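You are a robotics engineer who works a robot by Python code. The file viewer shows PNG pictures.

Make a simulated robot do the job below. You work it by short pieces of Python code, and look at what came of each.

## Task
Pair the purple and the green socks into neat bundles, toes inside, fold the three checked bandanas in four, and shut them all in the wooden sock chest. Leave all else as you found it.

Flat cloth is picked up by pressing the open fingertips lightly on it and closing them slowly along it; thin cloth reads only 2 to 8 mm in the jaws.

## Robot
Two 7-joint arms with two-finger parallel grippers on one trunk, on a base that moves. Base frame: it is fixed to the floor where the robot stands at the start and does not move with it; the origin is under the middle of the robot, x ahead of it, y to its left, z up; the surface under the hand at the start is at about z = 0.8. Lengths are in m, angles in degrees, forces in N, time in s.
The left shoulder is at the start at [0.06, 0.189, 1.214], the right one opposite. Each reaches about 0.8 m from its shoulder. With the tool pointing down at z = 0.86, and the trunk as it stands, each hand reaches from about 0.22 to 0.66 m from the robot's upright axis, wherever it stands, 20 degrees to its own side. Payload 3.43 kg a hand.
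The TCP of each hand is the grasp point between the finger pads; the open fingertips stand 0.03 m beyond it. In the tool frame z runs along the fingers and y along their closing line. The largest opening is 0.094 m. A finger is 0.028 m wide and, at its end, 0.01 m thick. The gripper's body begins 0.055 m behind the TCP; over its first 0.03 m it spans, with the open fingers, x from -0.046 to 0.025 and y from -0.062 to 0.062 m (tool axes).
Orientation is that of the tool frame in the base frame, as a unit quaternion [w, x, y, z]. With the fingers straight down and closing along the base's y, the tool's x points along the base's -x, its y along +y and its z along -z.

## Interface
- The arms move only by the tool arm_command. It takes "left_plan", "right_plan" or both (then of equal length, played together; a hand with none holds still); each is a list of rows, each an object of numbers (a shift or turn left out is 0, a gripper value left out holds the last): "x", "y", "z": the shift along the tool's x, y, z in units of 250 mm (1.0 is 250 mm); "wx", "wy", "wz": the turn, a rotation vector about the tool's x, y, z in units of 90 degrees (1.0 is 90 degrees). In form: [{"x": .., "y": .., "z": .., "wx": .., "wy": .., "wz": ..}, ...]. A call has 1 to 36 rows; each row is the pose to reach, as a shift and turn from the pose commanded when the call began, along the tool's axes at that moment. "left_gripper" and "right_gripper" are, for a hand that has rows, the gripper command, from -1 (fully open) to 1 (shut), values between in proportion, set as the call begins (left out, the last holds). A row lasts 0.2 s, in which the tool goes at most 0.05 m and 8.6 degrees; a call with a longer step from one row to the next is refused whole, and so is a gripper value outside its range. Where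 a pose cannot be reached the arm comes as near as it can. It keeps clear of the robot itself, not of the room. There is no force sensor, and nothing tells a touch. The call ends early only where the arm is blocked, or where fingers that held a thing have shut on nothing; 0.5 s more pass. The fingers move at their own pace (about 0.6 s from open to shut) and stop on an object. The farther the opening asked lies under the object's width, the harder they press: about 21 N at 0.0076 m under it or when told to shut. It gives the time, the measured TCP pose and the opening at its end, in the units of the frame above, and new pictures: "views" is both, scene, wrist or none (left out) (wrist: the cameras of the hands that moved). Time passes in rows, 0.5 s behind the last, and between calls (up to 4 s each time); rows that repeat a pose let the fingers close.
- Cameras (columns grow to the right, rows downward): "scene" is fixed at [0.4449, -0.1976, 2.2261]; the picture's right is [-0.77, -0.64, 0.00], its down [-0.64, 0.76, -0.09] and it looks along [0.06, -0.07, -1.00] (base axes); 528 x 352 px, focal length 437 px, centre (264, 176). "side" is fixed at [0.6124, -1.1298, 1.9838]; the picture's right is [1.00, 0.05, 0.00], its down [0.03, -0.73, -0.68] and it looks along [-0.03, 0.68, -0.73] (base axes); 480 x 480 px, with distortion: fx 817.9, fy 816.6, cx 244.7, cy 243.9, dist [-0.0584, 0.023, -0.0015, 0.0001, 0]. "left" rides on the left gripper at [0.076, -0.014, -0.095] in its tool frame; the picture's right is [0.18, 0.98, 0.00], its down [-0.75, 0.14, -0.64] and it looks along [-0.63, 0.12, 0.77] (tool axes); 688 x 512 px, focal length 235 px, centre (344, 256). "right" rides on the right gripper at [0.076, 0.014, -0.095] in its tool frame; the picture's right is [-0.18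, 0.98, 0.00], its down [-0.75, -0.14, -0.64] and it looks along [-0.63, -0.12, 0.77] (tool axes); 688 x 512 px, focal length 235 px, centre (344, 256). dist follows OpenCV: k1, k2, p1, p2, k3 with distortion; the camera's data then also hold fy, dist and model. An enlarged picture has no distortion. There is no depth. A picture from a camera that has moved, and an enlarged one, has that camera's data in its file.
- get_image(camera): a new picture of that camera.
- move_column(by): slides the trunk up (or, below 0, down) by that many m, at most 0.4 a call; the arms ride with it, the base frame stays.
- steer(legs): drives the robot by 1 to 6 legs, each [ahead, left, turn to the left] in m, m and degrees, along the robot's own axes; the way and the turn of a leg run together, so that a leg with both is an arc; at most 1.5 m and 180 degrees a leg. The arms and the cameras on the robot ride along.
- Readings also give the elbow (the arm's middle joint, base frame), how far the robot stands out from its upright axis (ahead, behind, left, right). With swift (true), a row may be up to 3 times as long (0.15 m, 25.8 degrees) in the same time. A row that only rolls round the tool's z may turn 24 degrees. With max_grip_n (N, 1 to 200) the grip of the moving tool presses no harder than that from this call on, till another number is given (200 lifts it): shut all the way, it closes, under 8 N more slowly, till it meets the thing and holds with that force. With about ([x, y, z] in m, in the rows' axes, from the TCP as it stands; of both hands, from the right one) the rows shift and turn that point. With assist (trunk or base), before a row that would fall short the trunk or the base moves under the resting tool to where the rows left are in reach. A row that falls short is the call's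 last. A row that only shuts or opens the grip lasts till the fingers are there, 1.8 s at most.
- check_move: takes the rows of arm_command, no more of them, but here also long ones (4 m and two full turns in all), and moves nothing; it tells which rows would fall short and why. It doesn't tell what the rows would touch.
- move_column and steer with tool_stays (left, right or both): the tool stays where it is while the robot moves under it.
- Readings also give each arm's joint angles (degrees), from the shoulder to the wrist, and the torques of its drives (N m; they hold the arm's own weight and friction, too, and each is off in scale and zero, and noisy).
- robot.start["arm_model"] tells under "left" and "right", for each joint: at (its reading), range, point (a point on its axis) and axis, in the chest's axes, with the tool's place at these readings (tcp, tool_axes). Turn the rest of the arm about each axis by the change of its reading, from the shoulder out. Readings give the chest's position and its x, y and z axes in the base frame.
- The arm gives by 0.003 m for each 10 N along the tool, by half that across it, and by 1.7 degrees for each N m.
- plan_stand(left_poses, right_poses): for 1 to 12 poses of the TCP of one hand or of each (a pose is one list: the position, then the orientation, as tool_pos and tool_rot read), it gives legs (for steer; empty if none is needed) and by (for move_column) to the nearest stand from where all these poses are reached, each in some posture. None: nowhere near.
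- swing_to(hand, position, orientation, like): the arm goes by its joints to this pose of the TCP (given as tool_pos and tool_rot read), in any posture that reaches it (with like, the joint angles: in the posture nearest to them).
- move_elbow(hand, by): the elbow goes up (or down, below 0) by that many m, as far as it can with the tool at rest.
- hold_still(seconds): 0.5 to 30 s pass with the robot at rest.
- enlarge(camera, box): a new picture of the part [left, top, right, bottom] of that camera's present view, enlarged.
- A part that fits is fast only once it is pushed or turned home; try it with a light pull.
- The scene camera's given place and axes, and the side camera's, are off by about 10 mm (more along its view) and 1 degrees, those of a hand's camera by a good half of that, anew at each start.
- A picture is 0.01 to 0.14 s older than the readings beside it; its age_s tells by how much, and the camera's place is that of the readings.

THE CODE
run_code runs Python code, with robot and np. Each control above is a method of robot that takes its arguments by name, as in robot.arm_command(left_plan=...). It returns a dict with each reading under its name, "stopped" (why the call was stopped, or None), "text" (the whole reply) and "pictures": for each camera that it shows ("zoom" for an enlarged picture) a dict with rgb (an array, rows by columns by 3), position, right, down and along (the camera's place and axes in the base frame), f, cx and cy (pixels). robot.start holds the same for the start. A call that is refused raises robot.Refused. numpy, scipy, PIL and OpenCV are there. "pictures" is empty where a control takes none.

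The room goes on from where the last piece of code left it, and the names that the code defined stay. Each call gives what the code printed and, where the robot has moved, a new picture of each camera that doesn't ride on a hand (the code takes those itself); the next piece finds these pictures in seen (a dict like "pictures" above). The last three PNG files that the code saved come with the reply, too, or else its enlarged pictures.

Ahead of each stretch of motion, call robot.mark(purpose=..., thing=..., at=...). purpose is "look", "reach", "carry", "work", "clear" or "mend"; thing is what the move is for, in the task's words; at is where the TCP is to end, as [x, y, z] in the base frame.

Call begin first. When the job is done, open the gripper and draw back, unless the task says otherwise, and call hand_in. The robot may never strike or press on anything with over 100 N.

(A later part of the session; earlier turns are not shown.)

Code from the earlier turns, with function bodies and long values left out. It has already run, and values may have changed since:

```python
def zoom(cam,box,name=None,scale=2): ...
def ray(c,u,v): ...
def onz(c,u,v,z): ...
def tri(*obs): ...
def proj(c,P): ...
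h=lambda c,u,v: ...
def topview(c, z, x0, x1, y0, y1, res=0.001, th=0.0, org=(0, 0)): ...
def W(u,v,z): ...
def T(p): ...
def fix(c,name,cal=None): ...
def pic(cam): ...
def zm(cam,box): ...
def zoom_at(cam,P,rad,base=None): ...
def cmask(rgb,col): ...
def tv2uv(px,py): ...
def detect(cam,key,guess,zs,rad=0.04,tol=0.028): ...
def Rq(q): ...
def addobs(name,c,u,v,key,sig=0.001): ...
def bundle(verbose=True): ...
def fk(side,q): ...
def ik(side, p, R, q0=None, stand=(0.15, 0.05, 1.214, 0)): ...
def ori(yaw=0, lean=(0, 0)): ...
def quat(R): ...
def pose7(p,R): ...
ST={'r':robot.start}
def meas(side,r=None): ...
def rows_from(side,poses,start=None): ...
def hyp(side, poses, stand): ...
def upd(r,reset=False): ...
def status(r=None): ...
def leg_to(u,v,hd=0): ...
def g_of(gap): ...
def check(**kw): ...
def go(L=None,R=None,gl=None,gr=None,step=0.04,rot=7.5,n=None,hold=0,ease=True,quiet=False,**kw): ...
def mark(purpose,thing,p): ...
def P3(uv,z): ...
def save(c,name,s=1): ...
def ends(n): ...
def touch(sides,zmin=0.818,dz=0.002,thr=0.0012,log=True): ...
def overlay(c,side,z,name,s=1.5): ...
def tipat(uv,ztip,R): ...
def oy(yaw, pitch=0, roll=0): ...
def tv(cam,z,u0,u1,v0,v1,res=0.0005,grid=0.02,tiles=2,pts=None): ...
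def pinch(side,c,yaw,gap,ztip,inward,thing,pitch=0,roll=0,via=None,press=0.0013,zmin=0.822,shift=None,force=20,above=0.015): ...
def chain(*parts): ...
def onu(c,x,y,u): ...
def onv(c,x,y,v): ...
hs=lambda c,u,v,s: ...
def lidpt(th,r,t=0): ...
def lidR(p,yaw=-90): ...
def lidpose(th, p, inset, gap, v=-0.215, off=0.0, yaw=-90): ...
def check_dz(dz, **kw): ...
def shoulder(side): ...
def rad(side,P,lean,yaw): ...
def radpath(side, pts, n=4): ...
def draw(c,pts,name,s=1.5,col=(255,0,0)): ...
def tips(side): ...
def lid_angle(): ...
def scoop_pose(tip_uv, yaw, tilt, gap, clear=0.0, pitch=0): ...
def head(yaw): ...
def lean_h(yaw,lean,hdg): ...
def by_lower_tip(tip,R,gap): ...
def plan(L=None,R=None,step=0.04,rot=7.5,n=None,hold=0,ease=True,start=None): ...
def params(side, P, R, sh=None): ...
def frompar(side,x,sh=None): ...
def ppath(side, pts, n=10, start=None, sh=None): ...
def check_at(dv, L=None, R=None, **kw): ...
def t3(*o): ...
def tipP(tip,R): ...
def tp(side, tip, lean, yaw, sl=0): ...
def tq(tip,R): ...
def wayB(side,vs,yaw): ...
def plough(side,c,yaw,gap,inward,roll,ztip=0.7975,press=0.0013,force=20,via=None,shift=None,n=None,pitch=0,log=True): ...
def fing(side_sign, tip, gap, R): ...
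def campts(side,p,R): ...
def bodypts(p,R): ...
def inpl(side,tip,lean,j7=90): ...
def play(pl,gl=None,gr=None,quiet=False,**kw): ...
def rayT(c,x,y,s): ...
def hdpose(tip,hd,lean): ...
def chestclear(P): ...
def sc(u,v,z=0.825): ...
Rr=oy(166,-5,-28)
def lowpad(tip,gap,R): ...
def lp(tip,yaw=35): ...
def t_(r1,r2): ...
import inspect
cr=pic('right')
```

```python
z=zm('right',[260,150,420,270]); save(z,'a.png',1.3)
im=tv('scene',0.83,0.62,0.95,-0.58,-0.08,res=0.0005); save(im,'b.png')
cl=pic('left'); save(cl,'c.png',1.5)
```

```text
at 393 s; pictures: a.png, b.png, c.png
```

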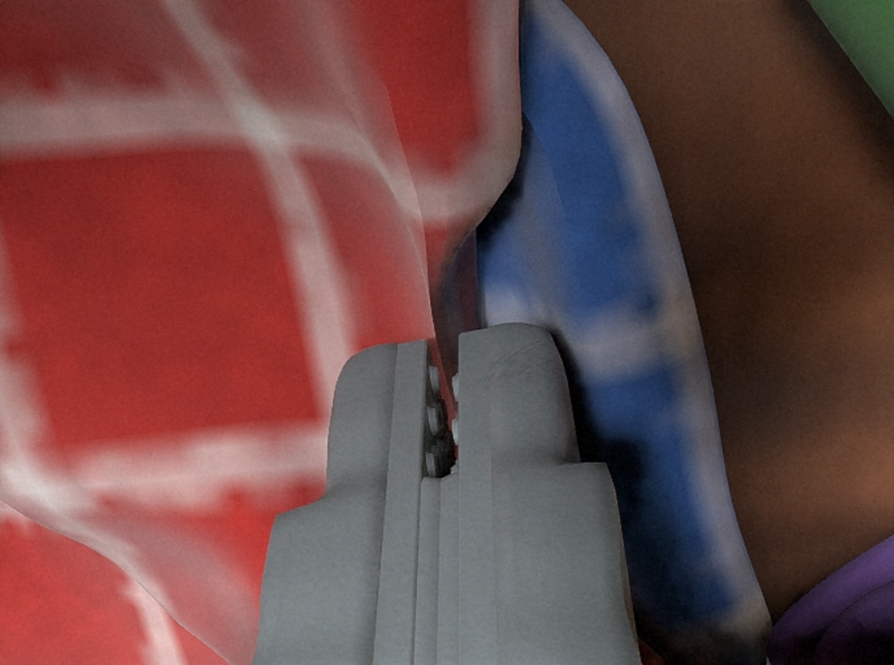

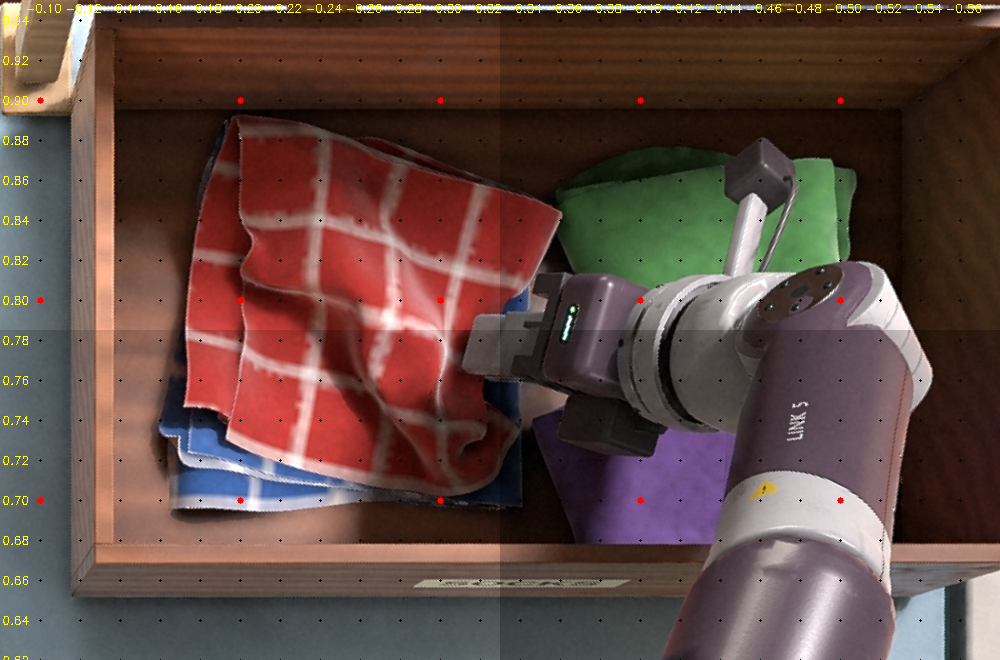

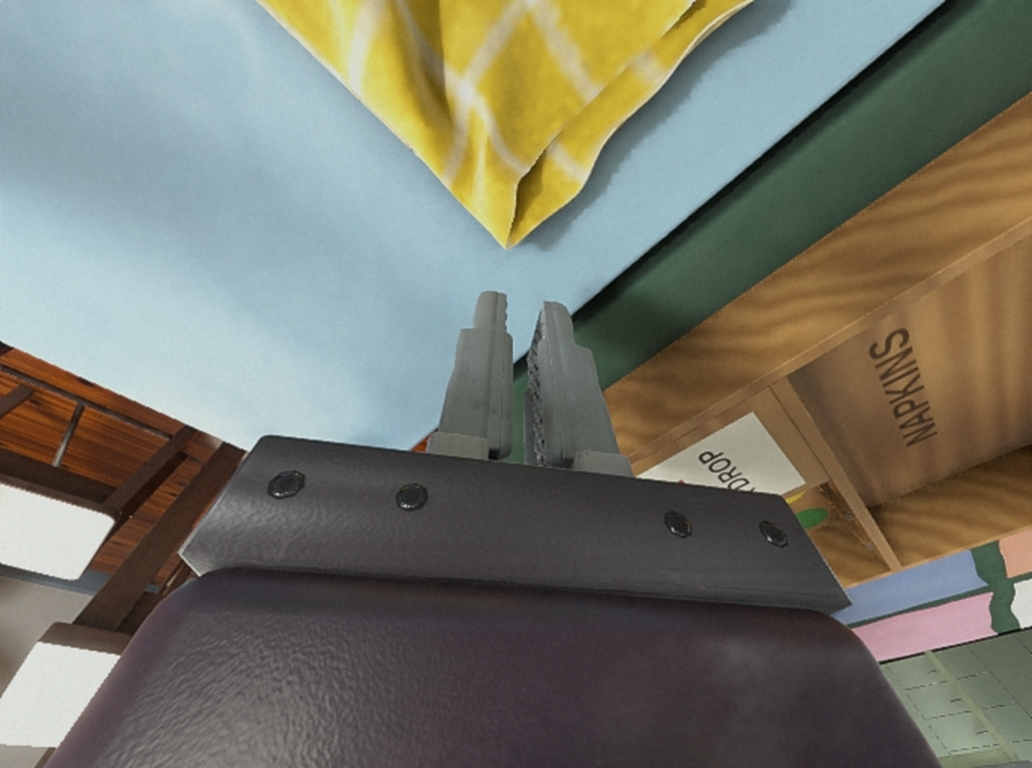

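```python
p,R=meas('right'); tip0=p+0.03*R[:,2]; print(tip0)
R1=oy(168,-4,-24)
way=[tq(tip0+[0.001,0.002,0.025],Rr),tq(tip0+[0.004,0.004,0.07],R1)]
check(R=way)
mark('mend','red bandana',way[-1][0])
go(R=way,step=0.025)
cr=pic('right'); save(cr,'a.png',1.5)
z=zm('right',[220,100,460,280]); save(z,'b.png',1.3)
im=tv('scene',0.83,0.62,0.95,-0.58,-0.08,res=0.0005); save(im,'c.png')
```

```text
[ 0.7739 -0.3151  0.826 ]
3 rows: every row is in reach
left pos [0.7306 0.3019 0.8839] err mm [-0.   1.3 -1. ] deg [ 0.1 -0.   0.1] gap 0.0125 q [12.6, 75.4, 0.9, 64.3, -0.1, 44.2, 22.8]
right pos [ 0.7742 -0.3239  0.9249] err mm [ 0.6 -1.3  1.6] deg [ 0.2  0.1 -0.1] gap 0.002 q [23.6, 80.7, -4.8, 54.8, -149.6, -54.6, -31.6]
t 394.1 stand [0.1818 0.004 ] 0.0 chest z 1.2334 stopped None
at 394 s; pictures: scene, side, a.png, b.png, c.png
```

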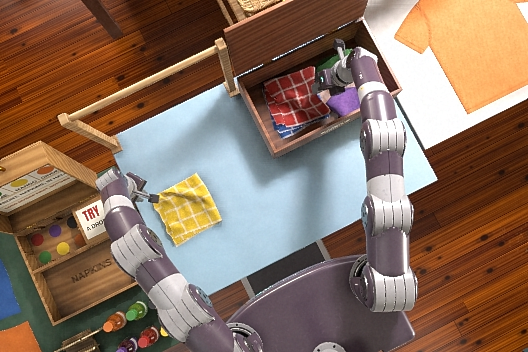

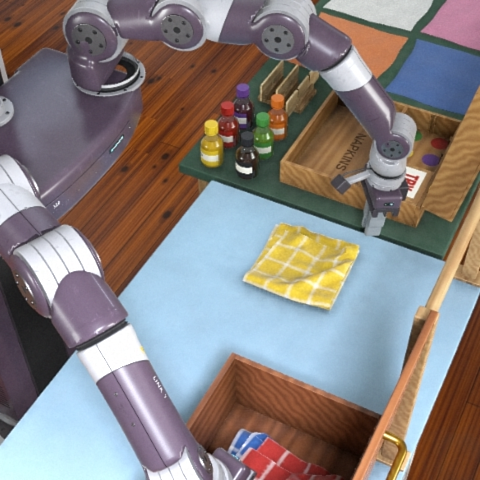

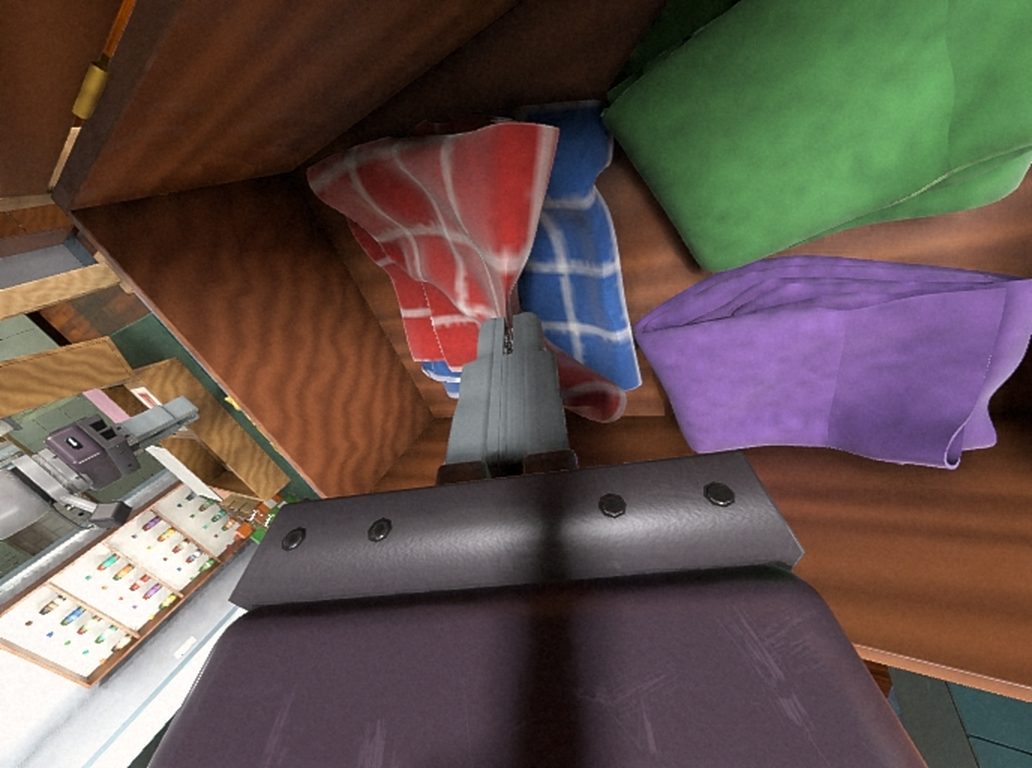

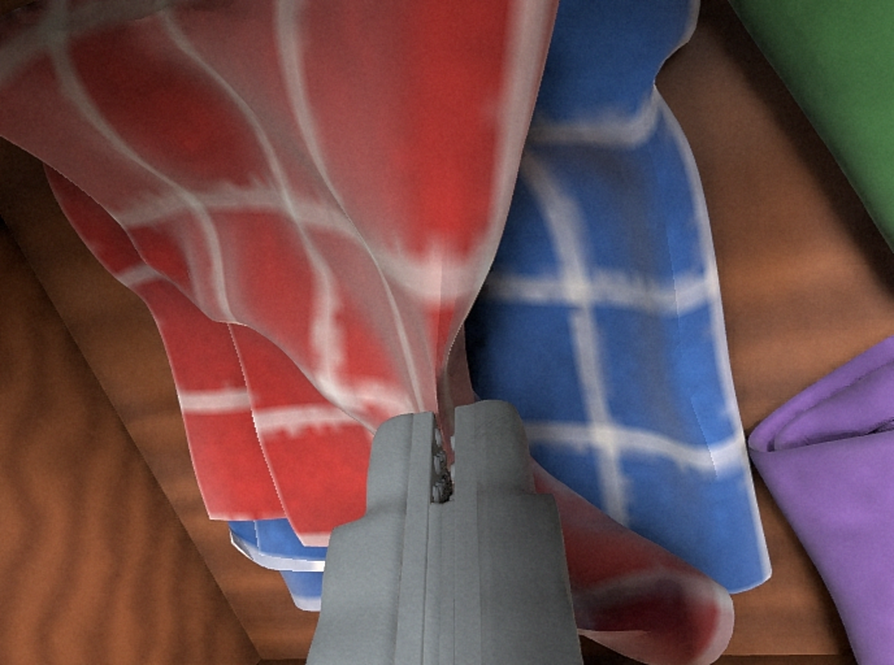

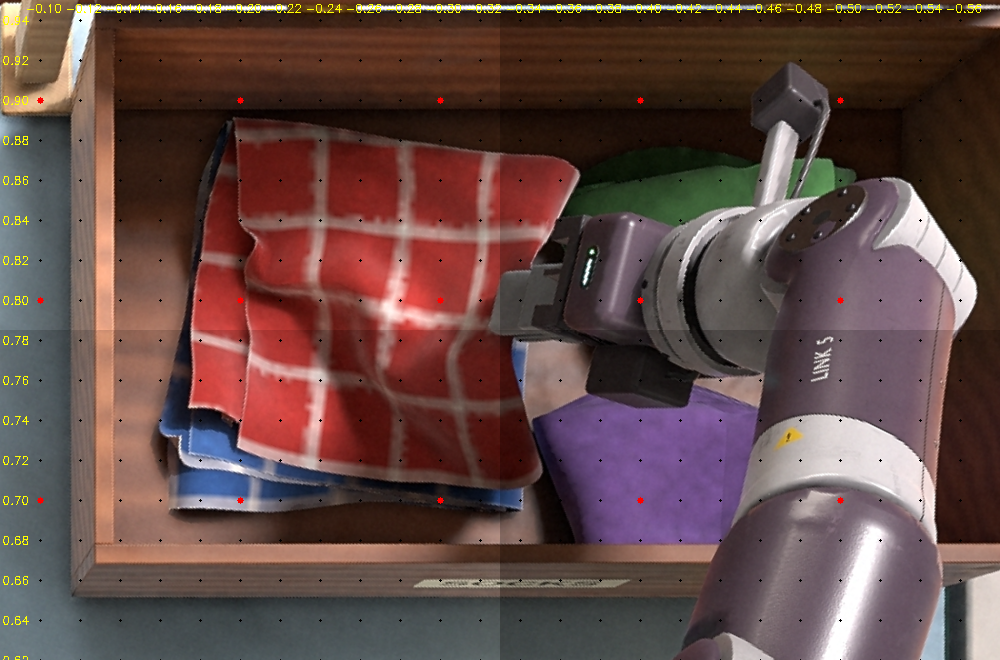

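```python
zs=zm('side',[215,410,355,480]); save(zs,'a.png',2)
cs=pic('scene')
zc=zm('scene',[258,60,338,140]); save(zc,'b.png',2)
zr=zm('right',[190,60,430,290]); save(zr,'c.png',1.6)
print(zs['rgb'].shape,zc['rgb'].shape,zr['rgb'].shape)
```

```text
(480, 480, 3) (352, 528, 3) (512, 688, 3)
at 394 s; pictures: a.png, b.png, c.png
```

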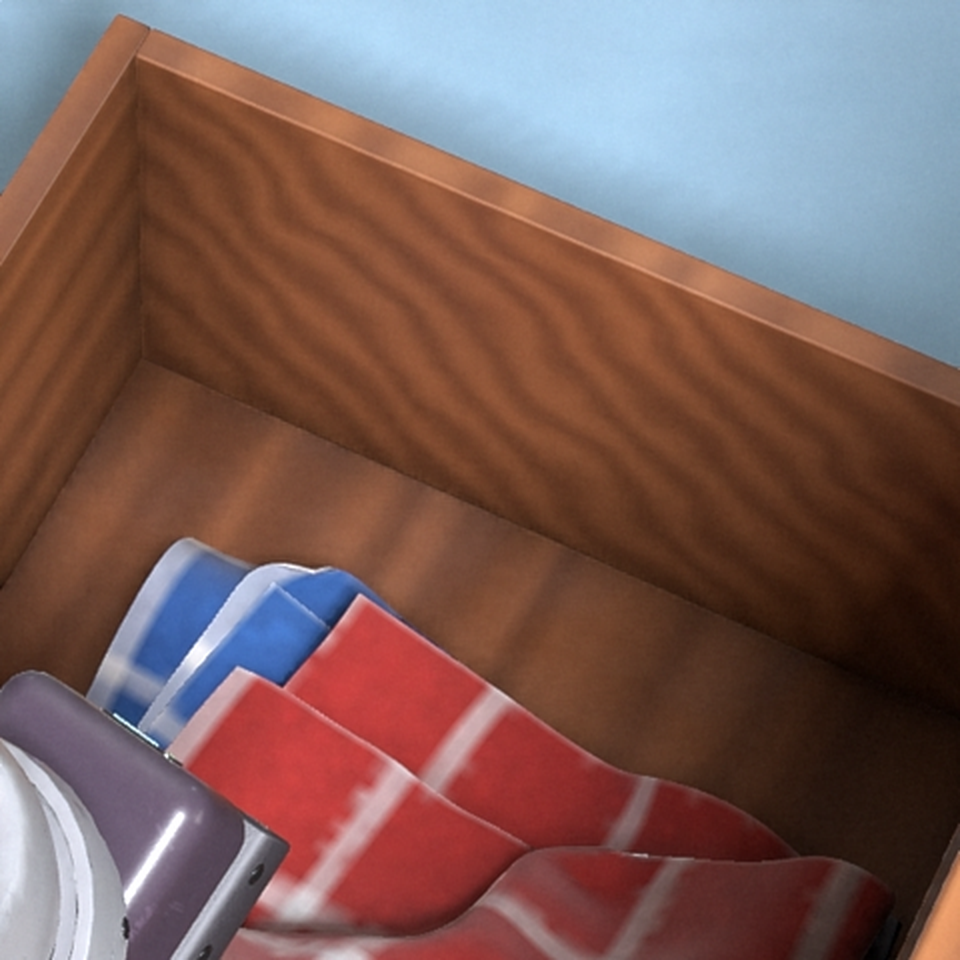

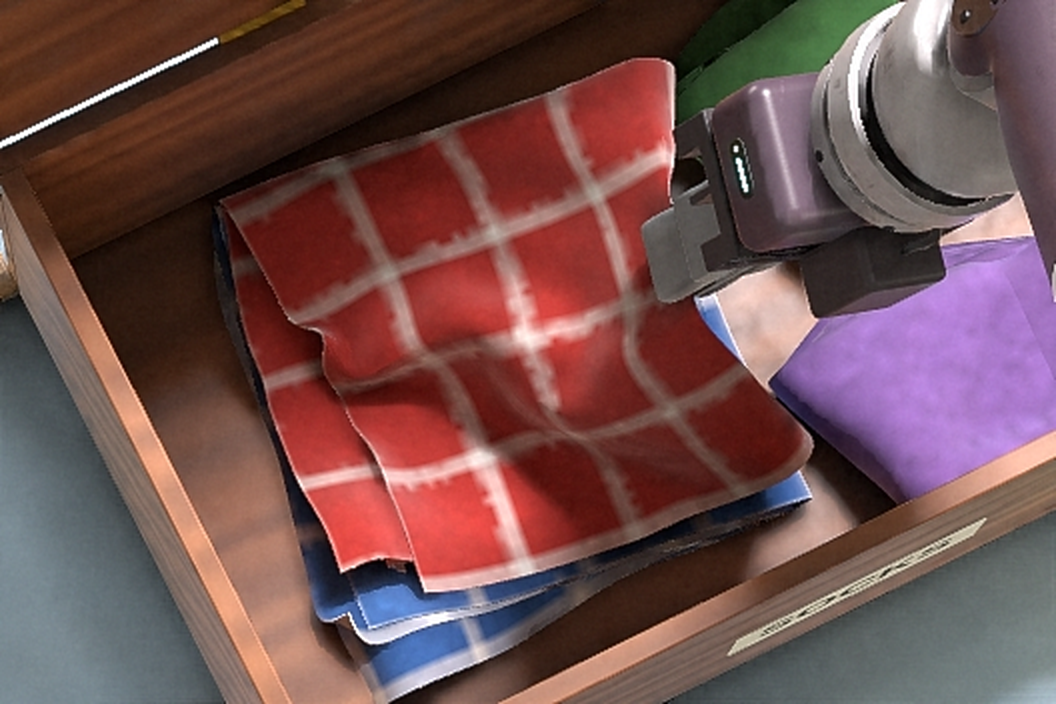

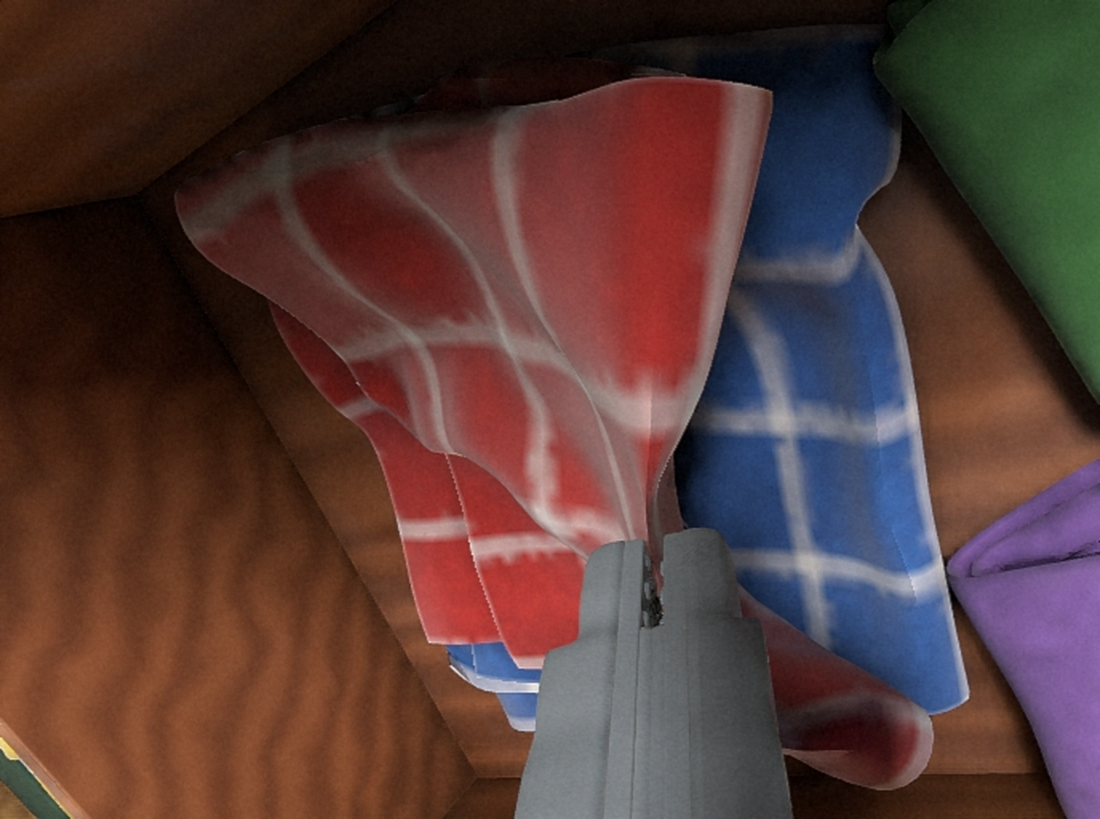

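```python
P={'top corner':((240,668),(422,590),(520,668)),'top l1':((405,768),(382,478),(472,548)),'top l3':((672,860),(292,318),(345,358)),'top l4':((850,870),(232,215),(190,225)),
'2nd corner':((360,594),(342,571),(428,642)),'2nd l1':((500,693),(303,485),(400,530)),'2nd l2':((648,778),(265,385),(343,413))}
for k,(a,b,c) in P.items():
    print(k,t3(hs(zs,*a,2),hs(zc,*b,2),hs(zr,*c,1.6)))
Q={'far spine':((672,64),(770,93)),'sp l3':((670,150),(688,415)),'x(3,3)':((595,195),(560,355)),'x(2,3)':((495,235),(505,335)),'x(1,3)':((392,278),(405,332)),'far l1':((340,165),(283,175)),'far l2':((447,130),(385,135)),'far l3':((555,92),(508,118)),'near spine':((808,455),(925,745))}
for k,(b,c) in Q.items():
    print(k,t3(hs(zc,*b,2),hs(zr,*c,1.6)))
```

```text
top corner (array([ 0.7281, -0.199 ,  0.8309]), array([3.4, 1.4, 2.5]))
top l1 (array([ 0.7722, -0.2043,  0.8301]), array([3.3, 1.2, 2.5]))
top l3 (array([ 0.8361, -0.2008,  0.837 ]), array([3.2, 2. , 3.9]))
top l4 (array([ 0.8749, -0.195 ,  0.8555]), array([2.6, 2. , 3.8]))
2nd corner (array([ 0.7462, -0.1745,  0.8396]), array([3.1, 1.4, 2.2]))
2nd l1 (array([ 0.7828, -0.1774,  0.8291]), array([3.3, 1.1, 2.5]))
2nd l2 (array([ 0.8216, -0.1815,  0.8298]), array([3.4, 0.9, 3. ]))
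far spine (array([ 0.8435, -0.3515,  0.8982]), array([1.3, 1.3]))
sp l3 (array([ 0.813 , -0.3337,  0.9109]), array([1.3, 1.3]))
x(3,3) (array([ 0.8192, -0.306 ,  0.8915]), array([3.1, 3.1]))
x(2,3) (array([ 0.8258, -0.2745,  0.8646]), array([0., 0.]))
x(1,3) (array([ 0.8323, -0.2366,  0.8507]), array([0.8, 0.8]))
far l1 (array([ 0.8709, -0.2364,  0.8636]), array([2.8, 2.8]))
far l2 (array([ 0.8642, -0.2747,  0.8737]), array([1.2, 1.2]))
far l3 (array([ 0.8548, -0.3115,  0.8912]), array([1.1, 1.1]))
near spine (array([ 0.7074, -0.3373,  0.8558]), array([3.4, 3.4]))
at 394 s; pictures: none, as the robot has not moved
```

```python
R2=oy(174,0,-18); R3=oy(178,2,-14)
way=[tq((0.783,-0.298,0.95),R2),tq((0.788,-0.315,1.02),R3)]
t=check(R=way)
for p_,R_ in way: print(campts('right',p_,R_).max(0), ik('right',p_,R_,ST['r']['right_joint angles'],stand=(0.182,0.004,1.233,0)))
```

```text
4 rows: right hand would fall short: row 3, 4 (row 3: joint 5 at its end (1 is at the shoulder); short by 0.012 m and 1.0 degrees; no clear posture reaches the last pose from here; it does with the base 0.1 m ahead and 0.0 to the left; it does with the tool turned by [-7.0, -13.0, -4.0] degrees about the base axes; with assist the robot looks for a place from which the rows are in reach)
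[ 0.8823 -0.3354  1.0993] (array([  19.1663,   78.435 ,   -6.8009,   49.4652, -160.5291,  -64.5588,
        -22.4631]), np.float64(6.479496192828744e-08))
[ 0.8951 -0.3398  1.1693] (array([  19.9852,   77.7081,  -12.321 ,   44.3318, -163.    ,  -76.4965,
        -22.3396]), np.float64(0.0137018560142782))
at 394 s; pictures: scene, side
```

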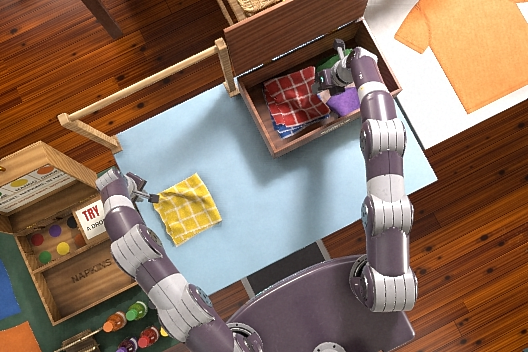

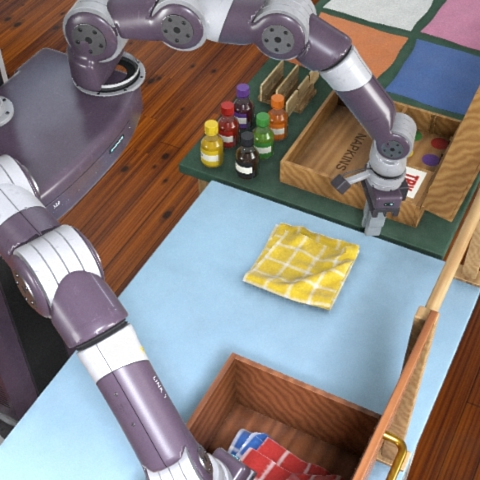

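```python
q=ST['r']['right_joint angles']
for tip,R_ in [((0.783,-0.298,0.95),oy(174,-2,-23)),((0.788,-0.315,1.02),oy(180,0,-24)),((0.788,-0.335,1.02),oy(180,0,-24)),((0.788,-0.32,0.98),oy(180,0,-23)),((0.788,-0.27,0.92),oy(180,0,-22)),((0.788,-0.22,0.87),oy(180,0,-20)),((0.788,-0.175,0.85),oy(180,0,-20)),((0.788,-0.175,0.85),oy(180,0,-15)),((0.788,-0.16,0.87),oy(180,0,-18))]:
    p_,R_=tq(tip,R_);s,e=ik('right',p_,R_,q,stand=(0.182,0.004,1.233,0));q=s
    print(tip,s.round(0),round(e,4),'cam',chestclear(campts('right',p_,R_)).round(3),campts('right',p_,R_).min(0).round(3),campts('right',p_,R_).max(0).round(3),'body v',bodypts(p_,R_)[:,1].max().round(3))
```

```text
(0.783, -0.298, 0.95) [  21.   79.   -7.   51. -155.  -64.  -28.] 0.0 cam 0.111 [ 0.839 -0.4    1.046] [ 0.877 -0.345  1.099] body v -0.269
(0.788, -0.315, 1.02) [  22.   87.  -13.   27. -158.  -89.  -25.] 0.0 cam 0.177 [ 0.859 -0.409  1.112] [ 0.891 -0.357  1.164] body v -0.293
(0.788, -0.335, 1.02) [  24.   90.  -12.   20. -158.  -92.  -25.] 0.0048 cam 0.177 [ 0.859 -0.429  1.112] [ 0.891 -0.377  1.164] body v -0.313
(0.788, -0.32, 0.98) [  23.   94.  -12.   20. -159.  -88.  -25.] 0.0004 cam 0.138 [ 0.859 -0.412  1.073] [ 0.891 -0.36   1.125] body v -0.296
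(0.788, -0.27, 0.92) [  18.   84.    1.   33. -158.  -71.  -27.] 0.0 cam 0.08 [ 0.859 -0.36   1.015] [ 0.891 -0.308  1.066] body v -0.244
(0.788, -0.22, 0.87) [  12.   85.    4.   36. -158.  -62.  -24.] 0.0 cam 0.032 [ 0.859 -0.305  0.967] [ 0.891 -0.254  1.018] body v -0.191
(0.788, -0.175, 0.85) [   7.   86.    5.   36. -156.  -58.  -21.] 0.0 cam 0.012 [ 0.859 -0.26   0.947] [ 0.891 -0.209  0.998] body v -0.146
(0.788, -0.175, 0.85) [   5.   86.   -0.   43. -161.  -54.  -17.] 0.0 cam 0.018 [ 0.859 -0.248  0.953] [ 0.891 -0.199  1.001] body v -0.137
(0.788, -0.16, 0.87) [   5.   82.    1.   46. -158.  -54.  -19.] 0.0 cam 0.035 [ 0.859 -0.24   0.97 ] [ 0.891 -0.19   1.019] body v -0.127
at 394 s; pictures: none, as the robot has not moved
```

```python
way=[tq((0.781,-0.298,0.95),oy(174,-3,-23)),tq((0.783,-0.315,1.018),oy(179,-2,-24))]
t=check(R=way)
assert 'short' not in t
mark('mend','red bandana',way[-1][0])
go(R=way,step=0.022)
cr=pic('right'); save(cr,'a.png',1.5)
zs=zm('side',[200,340,400,480]); save(zs,'b.png',2)
zc=zm('scene',[258,45,358,145]); save(zc,'c.png',2)
```

```text
4 rows: every row is in reach
left pos [0.7305 0.3018 0.8839] err mm [-0.1  1.3 -1. ] deg [ 0.1 -0.   0.1] gap 0.0125 q [12.6, 75.4, 1.0, 64.4, -0.1, 44.1, 22.8]
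right pos [ 0.7823 -0.3287  1.047 ] err mm [ 0.4 -1.5  1.6] deg [-0.1 -0.1 -0.1] gap 0.002 q [23.2, 76.3, -10.9, 46.5, -156.5, -76.7, -30.0]
t 396.1 stand [0.1818 0.004 ] 0.0 chest z 1.2334 stopped None
at 397 s; pictures: scene, side, a.png, b.png, c.png
```

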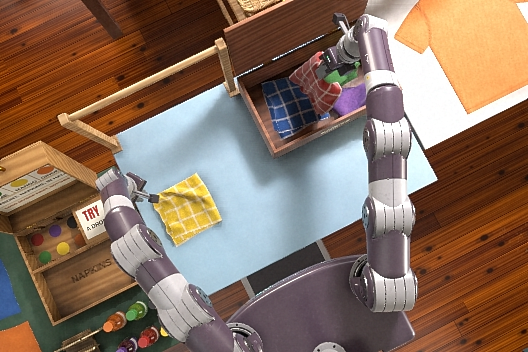

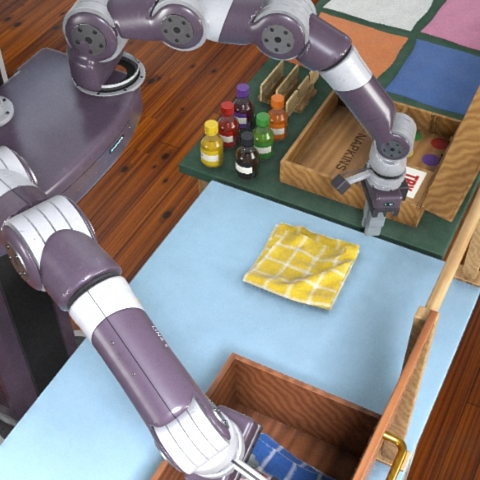

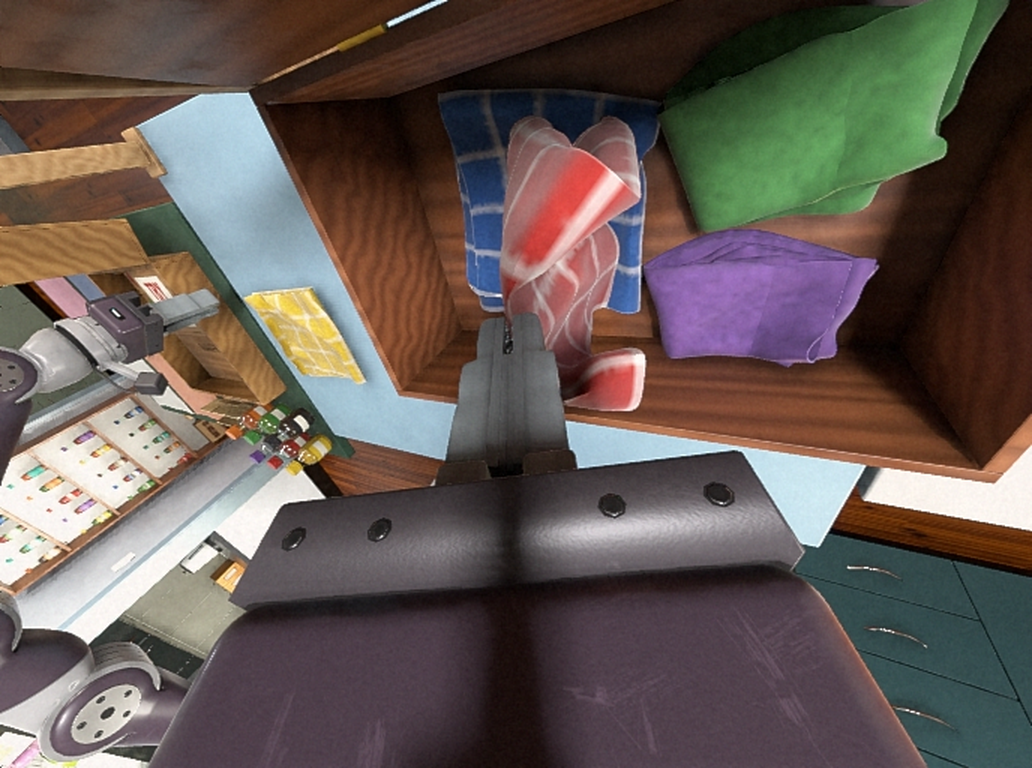

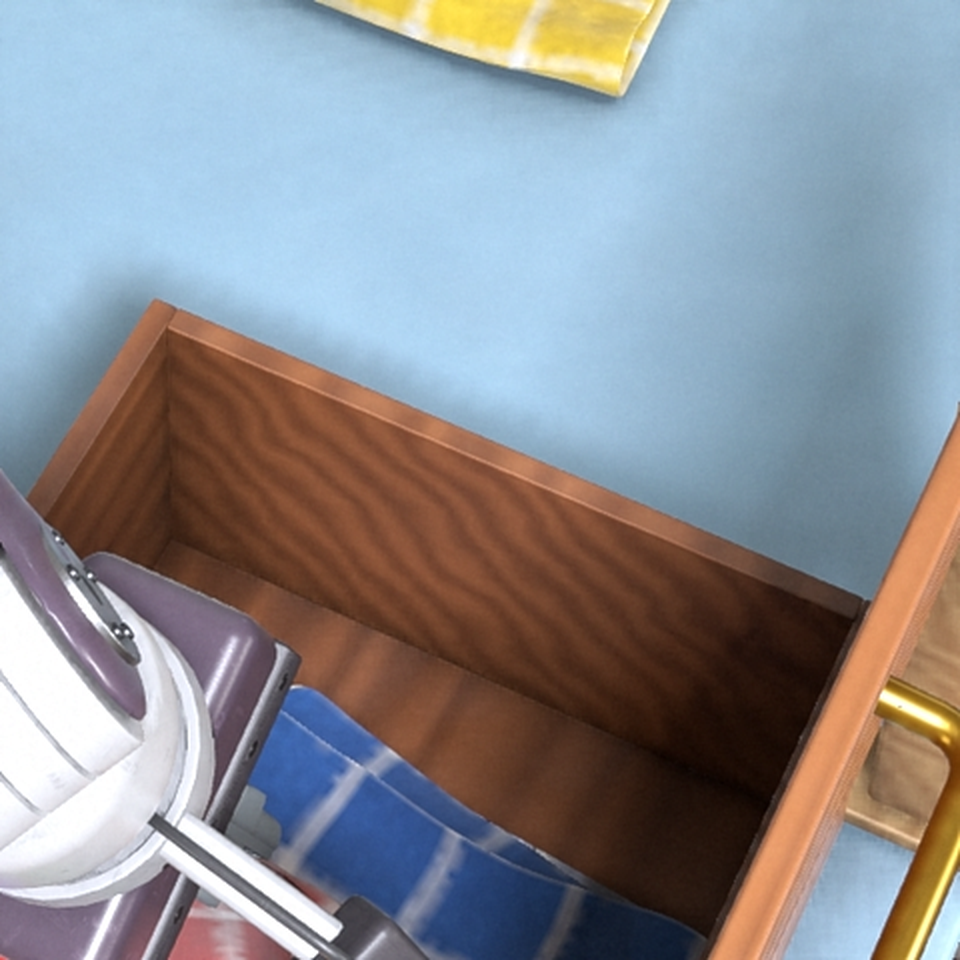

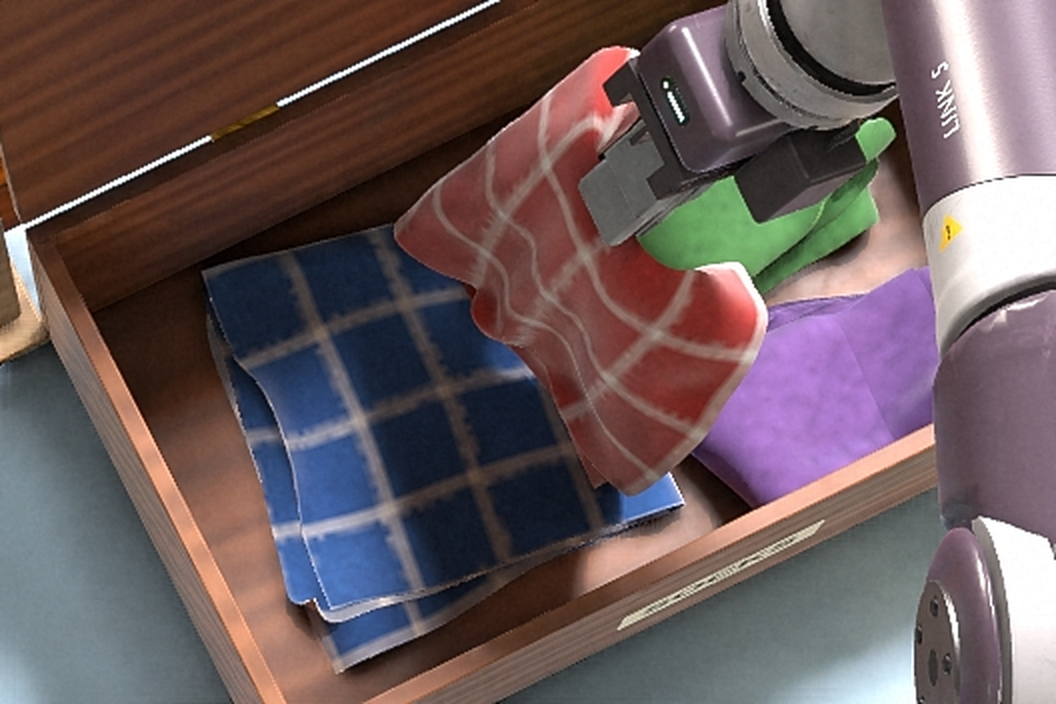

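```python
zr=zm('right',[290,60,470,290]); save(zr,'a.png',1.6)
cl=pic('left')
q=proj(cl,W(0.78,-0.32,0.95)); print(q)
```

```text
[902.1639 593.2271]
at 398 s; pictures: a.png
```

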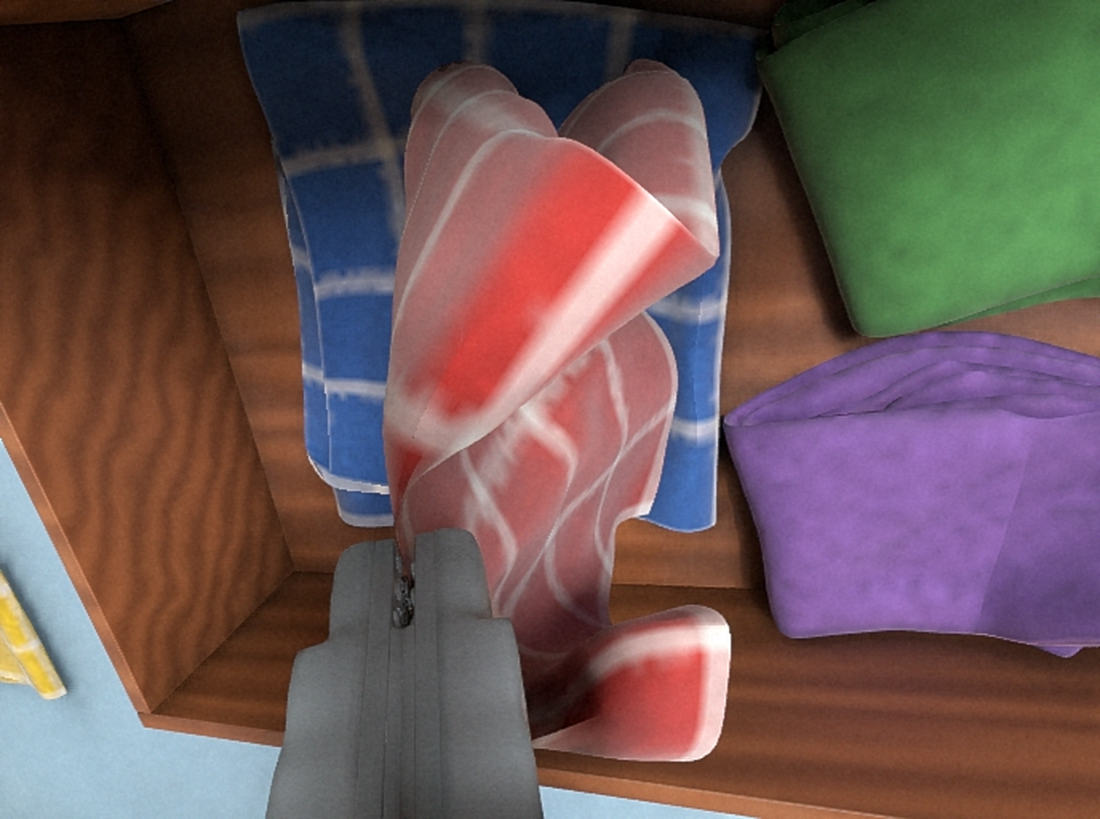

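```python
print('far corner +v half',t3(hs(zc,396,235,2),hs(zr,440,70,1.6)))
print('near spine',t3(hs(zc,745,268,2),hs(zr,725,615,1.6)))
for nm,c,px,s in [('near corner +v',zc,(630,492),2),('mid +v',zc,(490,335),2),('far +v',zc,(396,235),2),('far -v half',zr,(650,62),1.6),('mid -v',zr,(672,390),1.6),('near -v',zr,(640,515),1.6)]:
    o=hs(c,*px,s); print(nm,[T(onz(*o,z)).round(3) for z in (0.84,0.86)])
for nm,px in [('blue FL',(203,272)),('blue NL',(340,670)),('blue NR',(683,505))]:
    print(nm,T(onz(*hs(zc,*px,2),0.815)).round(3))
```

```text
far corner +v half (array([ 0.8556, -0.2706,  0.8724]), array([0.8, 0.8]))
near spine (array([ 0.7522, -0.3665,  0.9773]), array([5.7, 5.7]))
near corner +v [array([ 0.709, -0.319,  0.84 ]), array([ 0.706, -0.314,  0.86 ])]
mid +v [array([ 0.803, -0.295,  0.84 ]), array([ 0.798, -0.29 ,  0.86 ])]
far +v [array([ 0.864, -0.278,  0.84 ]), array([ 0.858, -0.273,  0.86 ])]
far -v half [array([ 0.847, -0.319,  0.84 ]), array([ 0.847, -0.324,  0.86 ])]
mid -v [array([ 0.755, -0.324,  0.84 ]), array([ 0.762, -0.328,  0.86 ])]
near -v [array([ 0.707, -0.311,  0.84 ]), array([ 0.718, -0.316,  0.86 ])]
blue FL [ 0.895 -0.194  0.815]
blue NL [ 0.698 -0.167  0.815]
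blue NR [ 0.697 -0.344  0.815]
at 398 s; pictures: none, as the robot has not moved
```

```python
way=[tq((0.784,-0.338,1.004),oy(175,-2,-24)),tq((0.786,-0.332,0.985),oy(174,-2,-24)),tq((0.789,-0.297,0.958),oy(174,-2,-22)),tq((0.792,-0.25,0.918),oy(174,-1,-20)),tq((0.794,-0.212,0.882),oy(175,0,-17))]
t=check(R=way,step=0.025)
for p_,R_ in way: print(chestclear(campts('right',p_,R_)).round(3),campts('right',p_,R_).max(0).round(3))
assert 'short' not in t
mark('mend','red bandana',way[-1][0])
go(R=way,step=0.025)
cr=pic('right'); save(cr,'a.png',1.5)
zc=zm('scene',[250,55,350,150]); save(zc,'c.png',2)
```

```text
10 rows: every row is in reach
0.164 [ 0.879 -0.385  1.152]
0.145 [ 0.88  -0.38   1.133]
0.12 [ 0.884 -0.342  1.107]
0.082 [ 0.889 -0.291  1.067]
0.048 [ 0.894 -0.246  1.032]
left pos [0.7304 0.3021 0.8839] err mm [-0.1  1.6 -1. ] deg [ 0.1 -0.   0.1] gap 0.0125 q [12.6, 75.3, 1.0, 64.4, -0.1, 44.1, 22.8]
right pos [ 0.7943 -0.222   0.9112] err mm [ 1.  -1.3  0.5] deg [ 0.1  0.  -0.2] gap 0.002 q [10.2, 82.8, -3.7, 49.2, -159.0, -55.0, -17.8]
t 400.3 stand [0.1818 0.004 ] 0.0 chest z 1.2333 stopped None
at 401 s; pictures: scene, side, a.png, c.png
```

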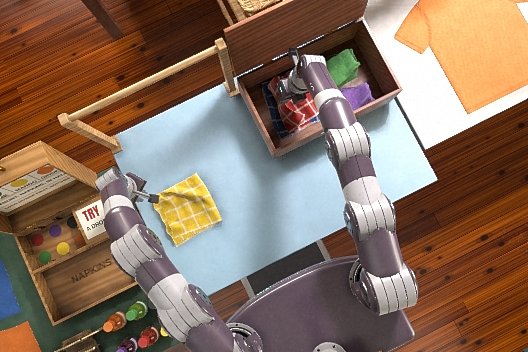

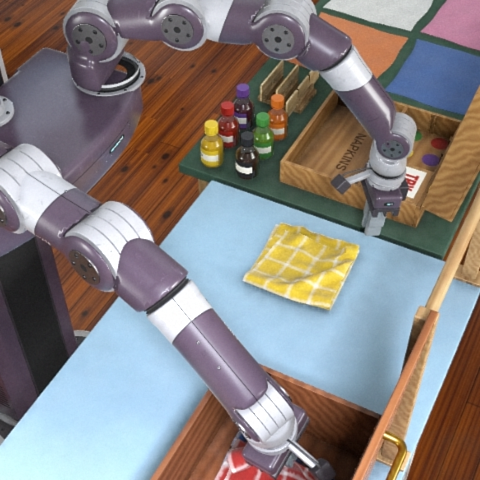

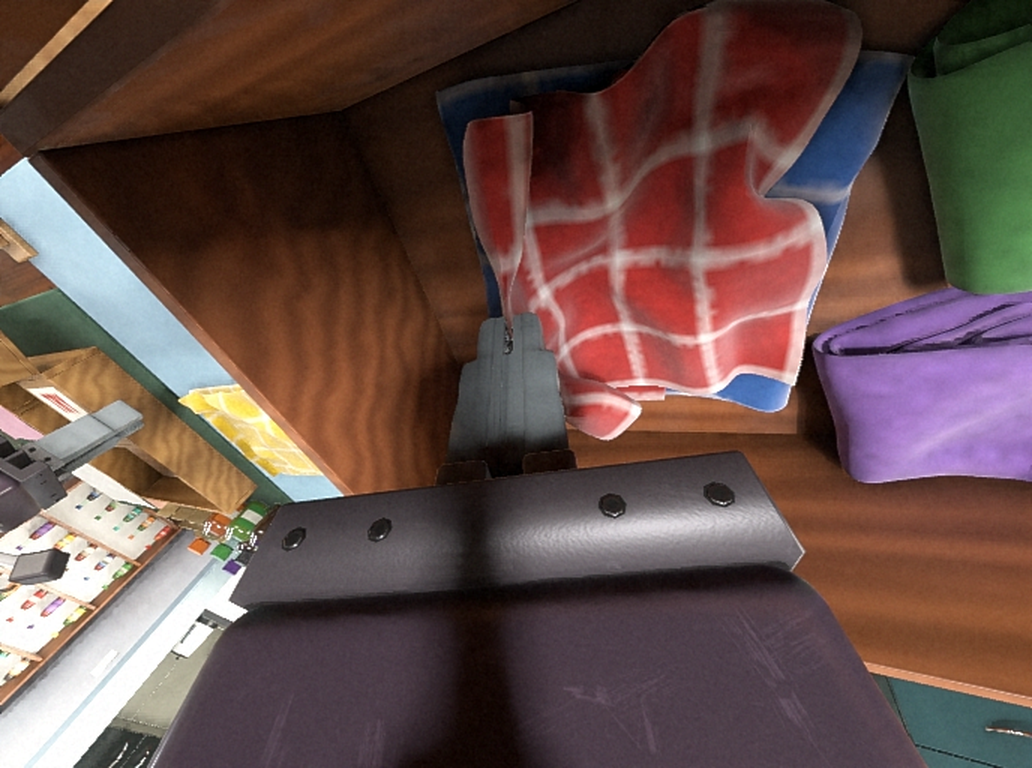

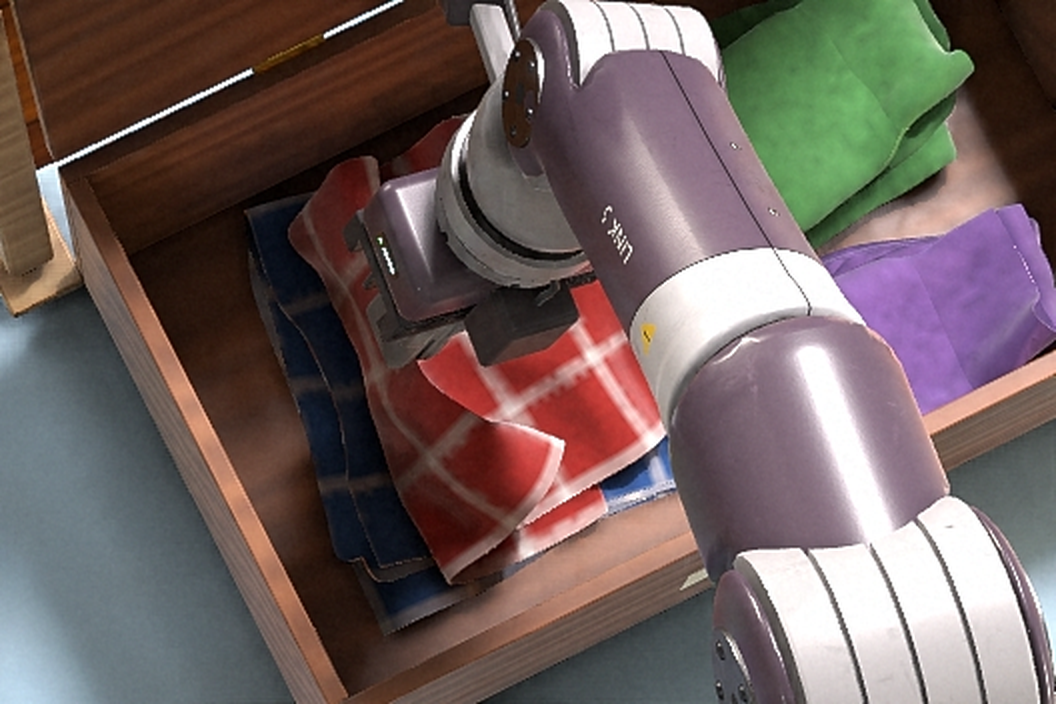

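```python
zr=zm('right',[340,200,500,320]); save(zr,'a.png',1.6)
zc2=zm('scene',[275,100,325,140]); save(zc2,'b.png',2)
zs=zm('side',[205,420,325,480]); save(zs,'c.png',2)
```

```text
at 401 s; pictures: a.png, b.png, c.png
```

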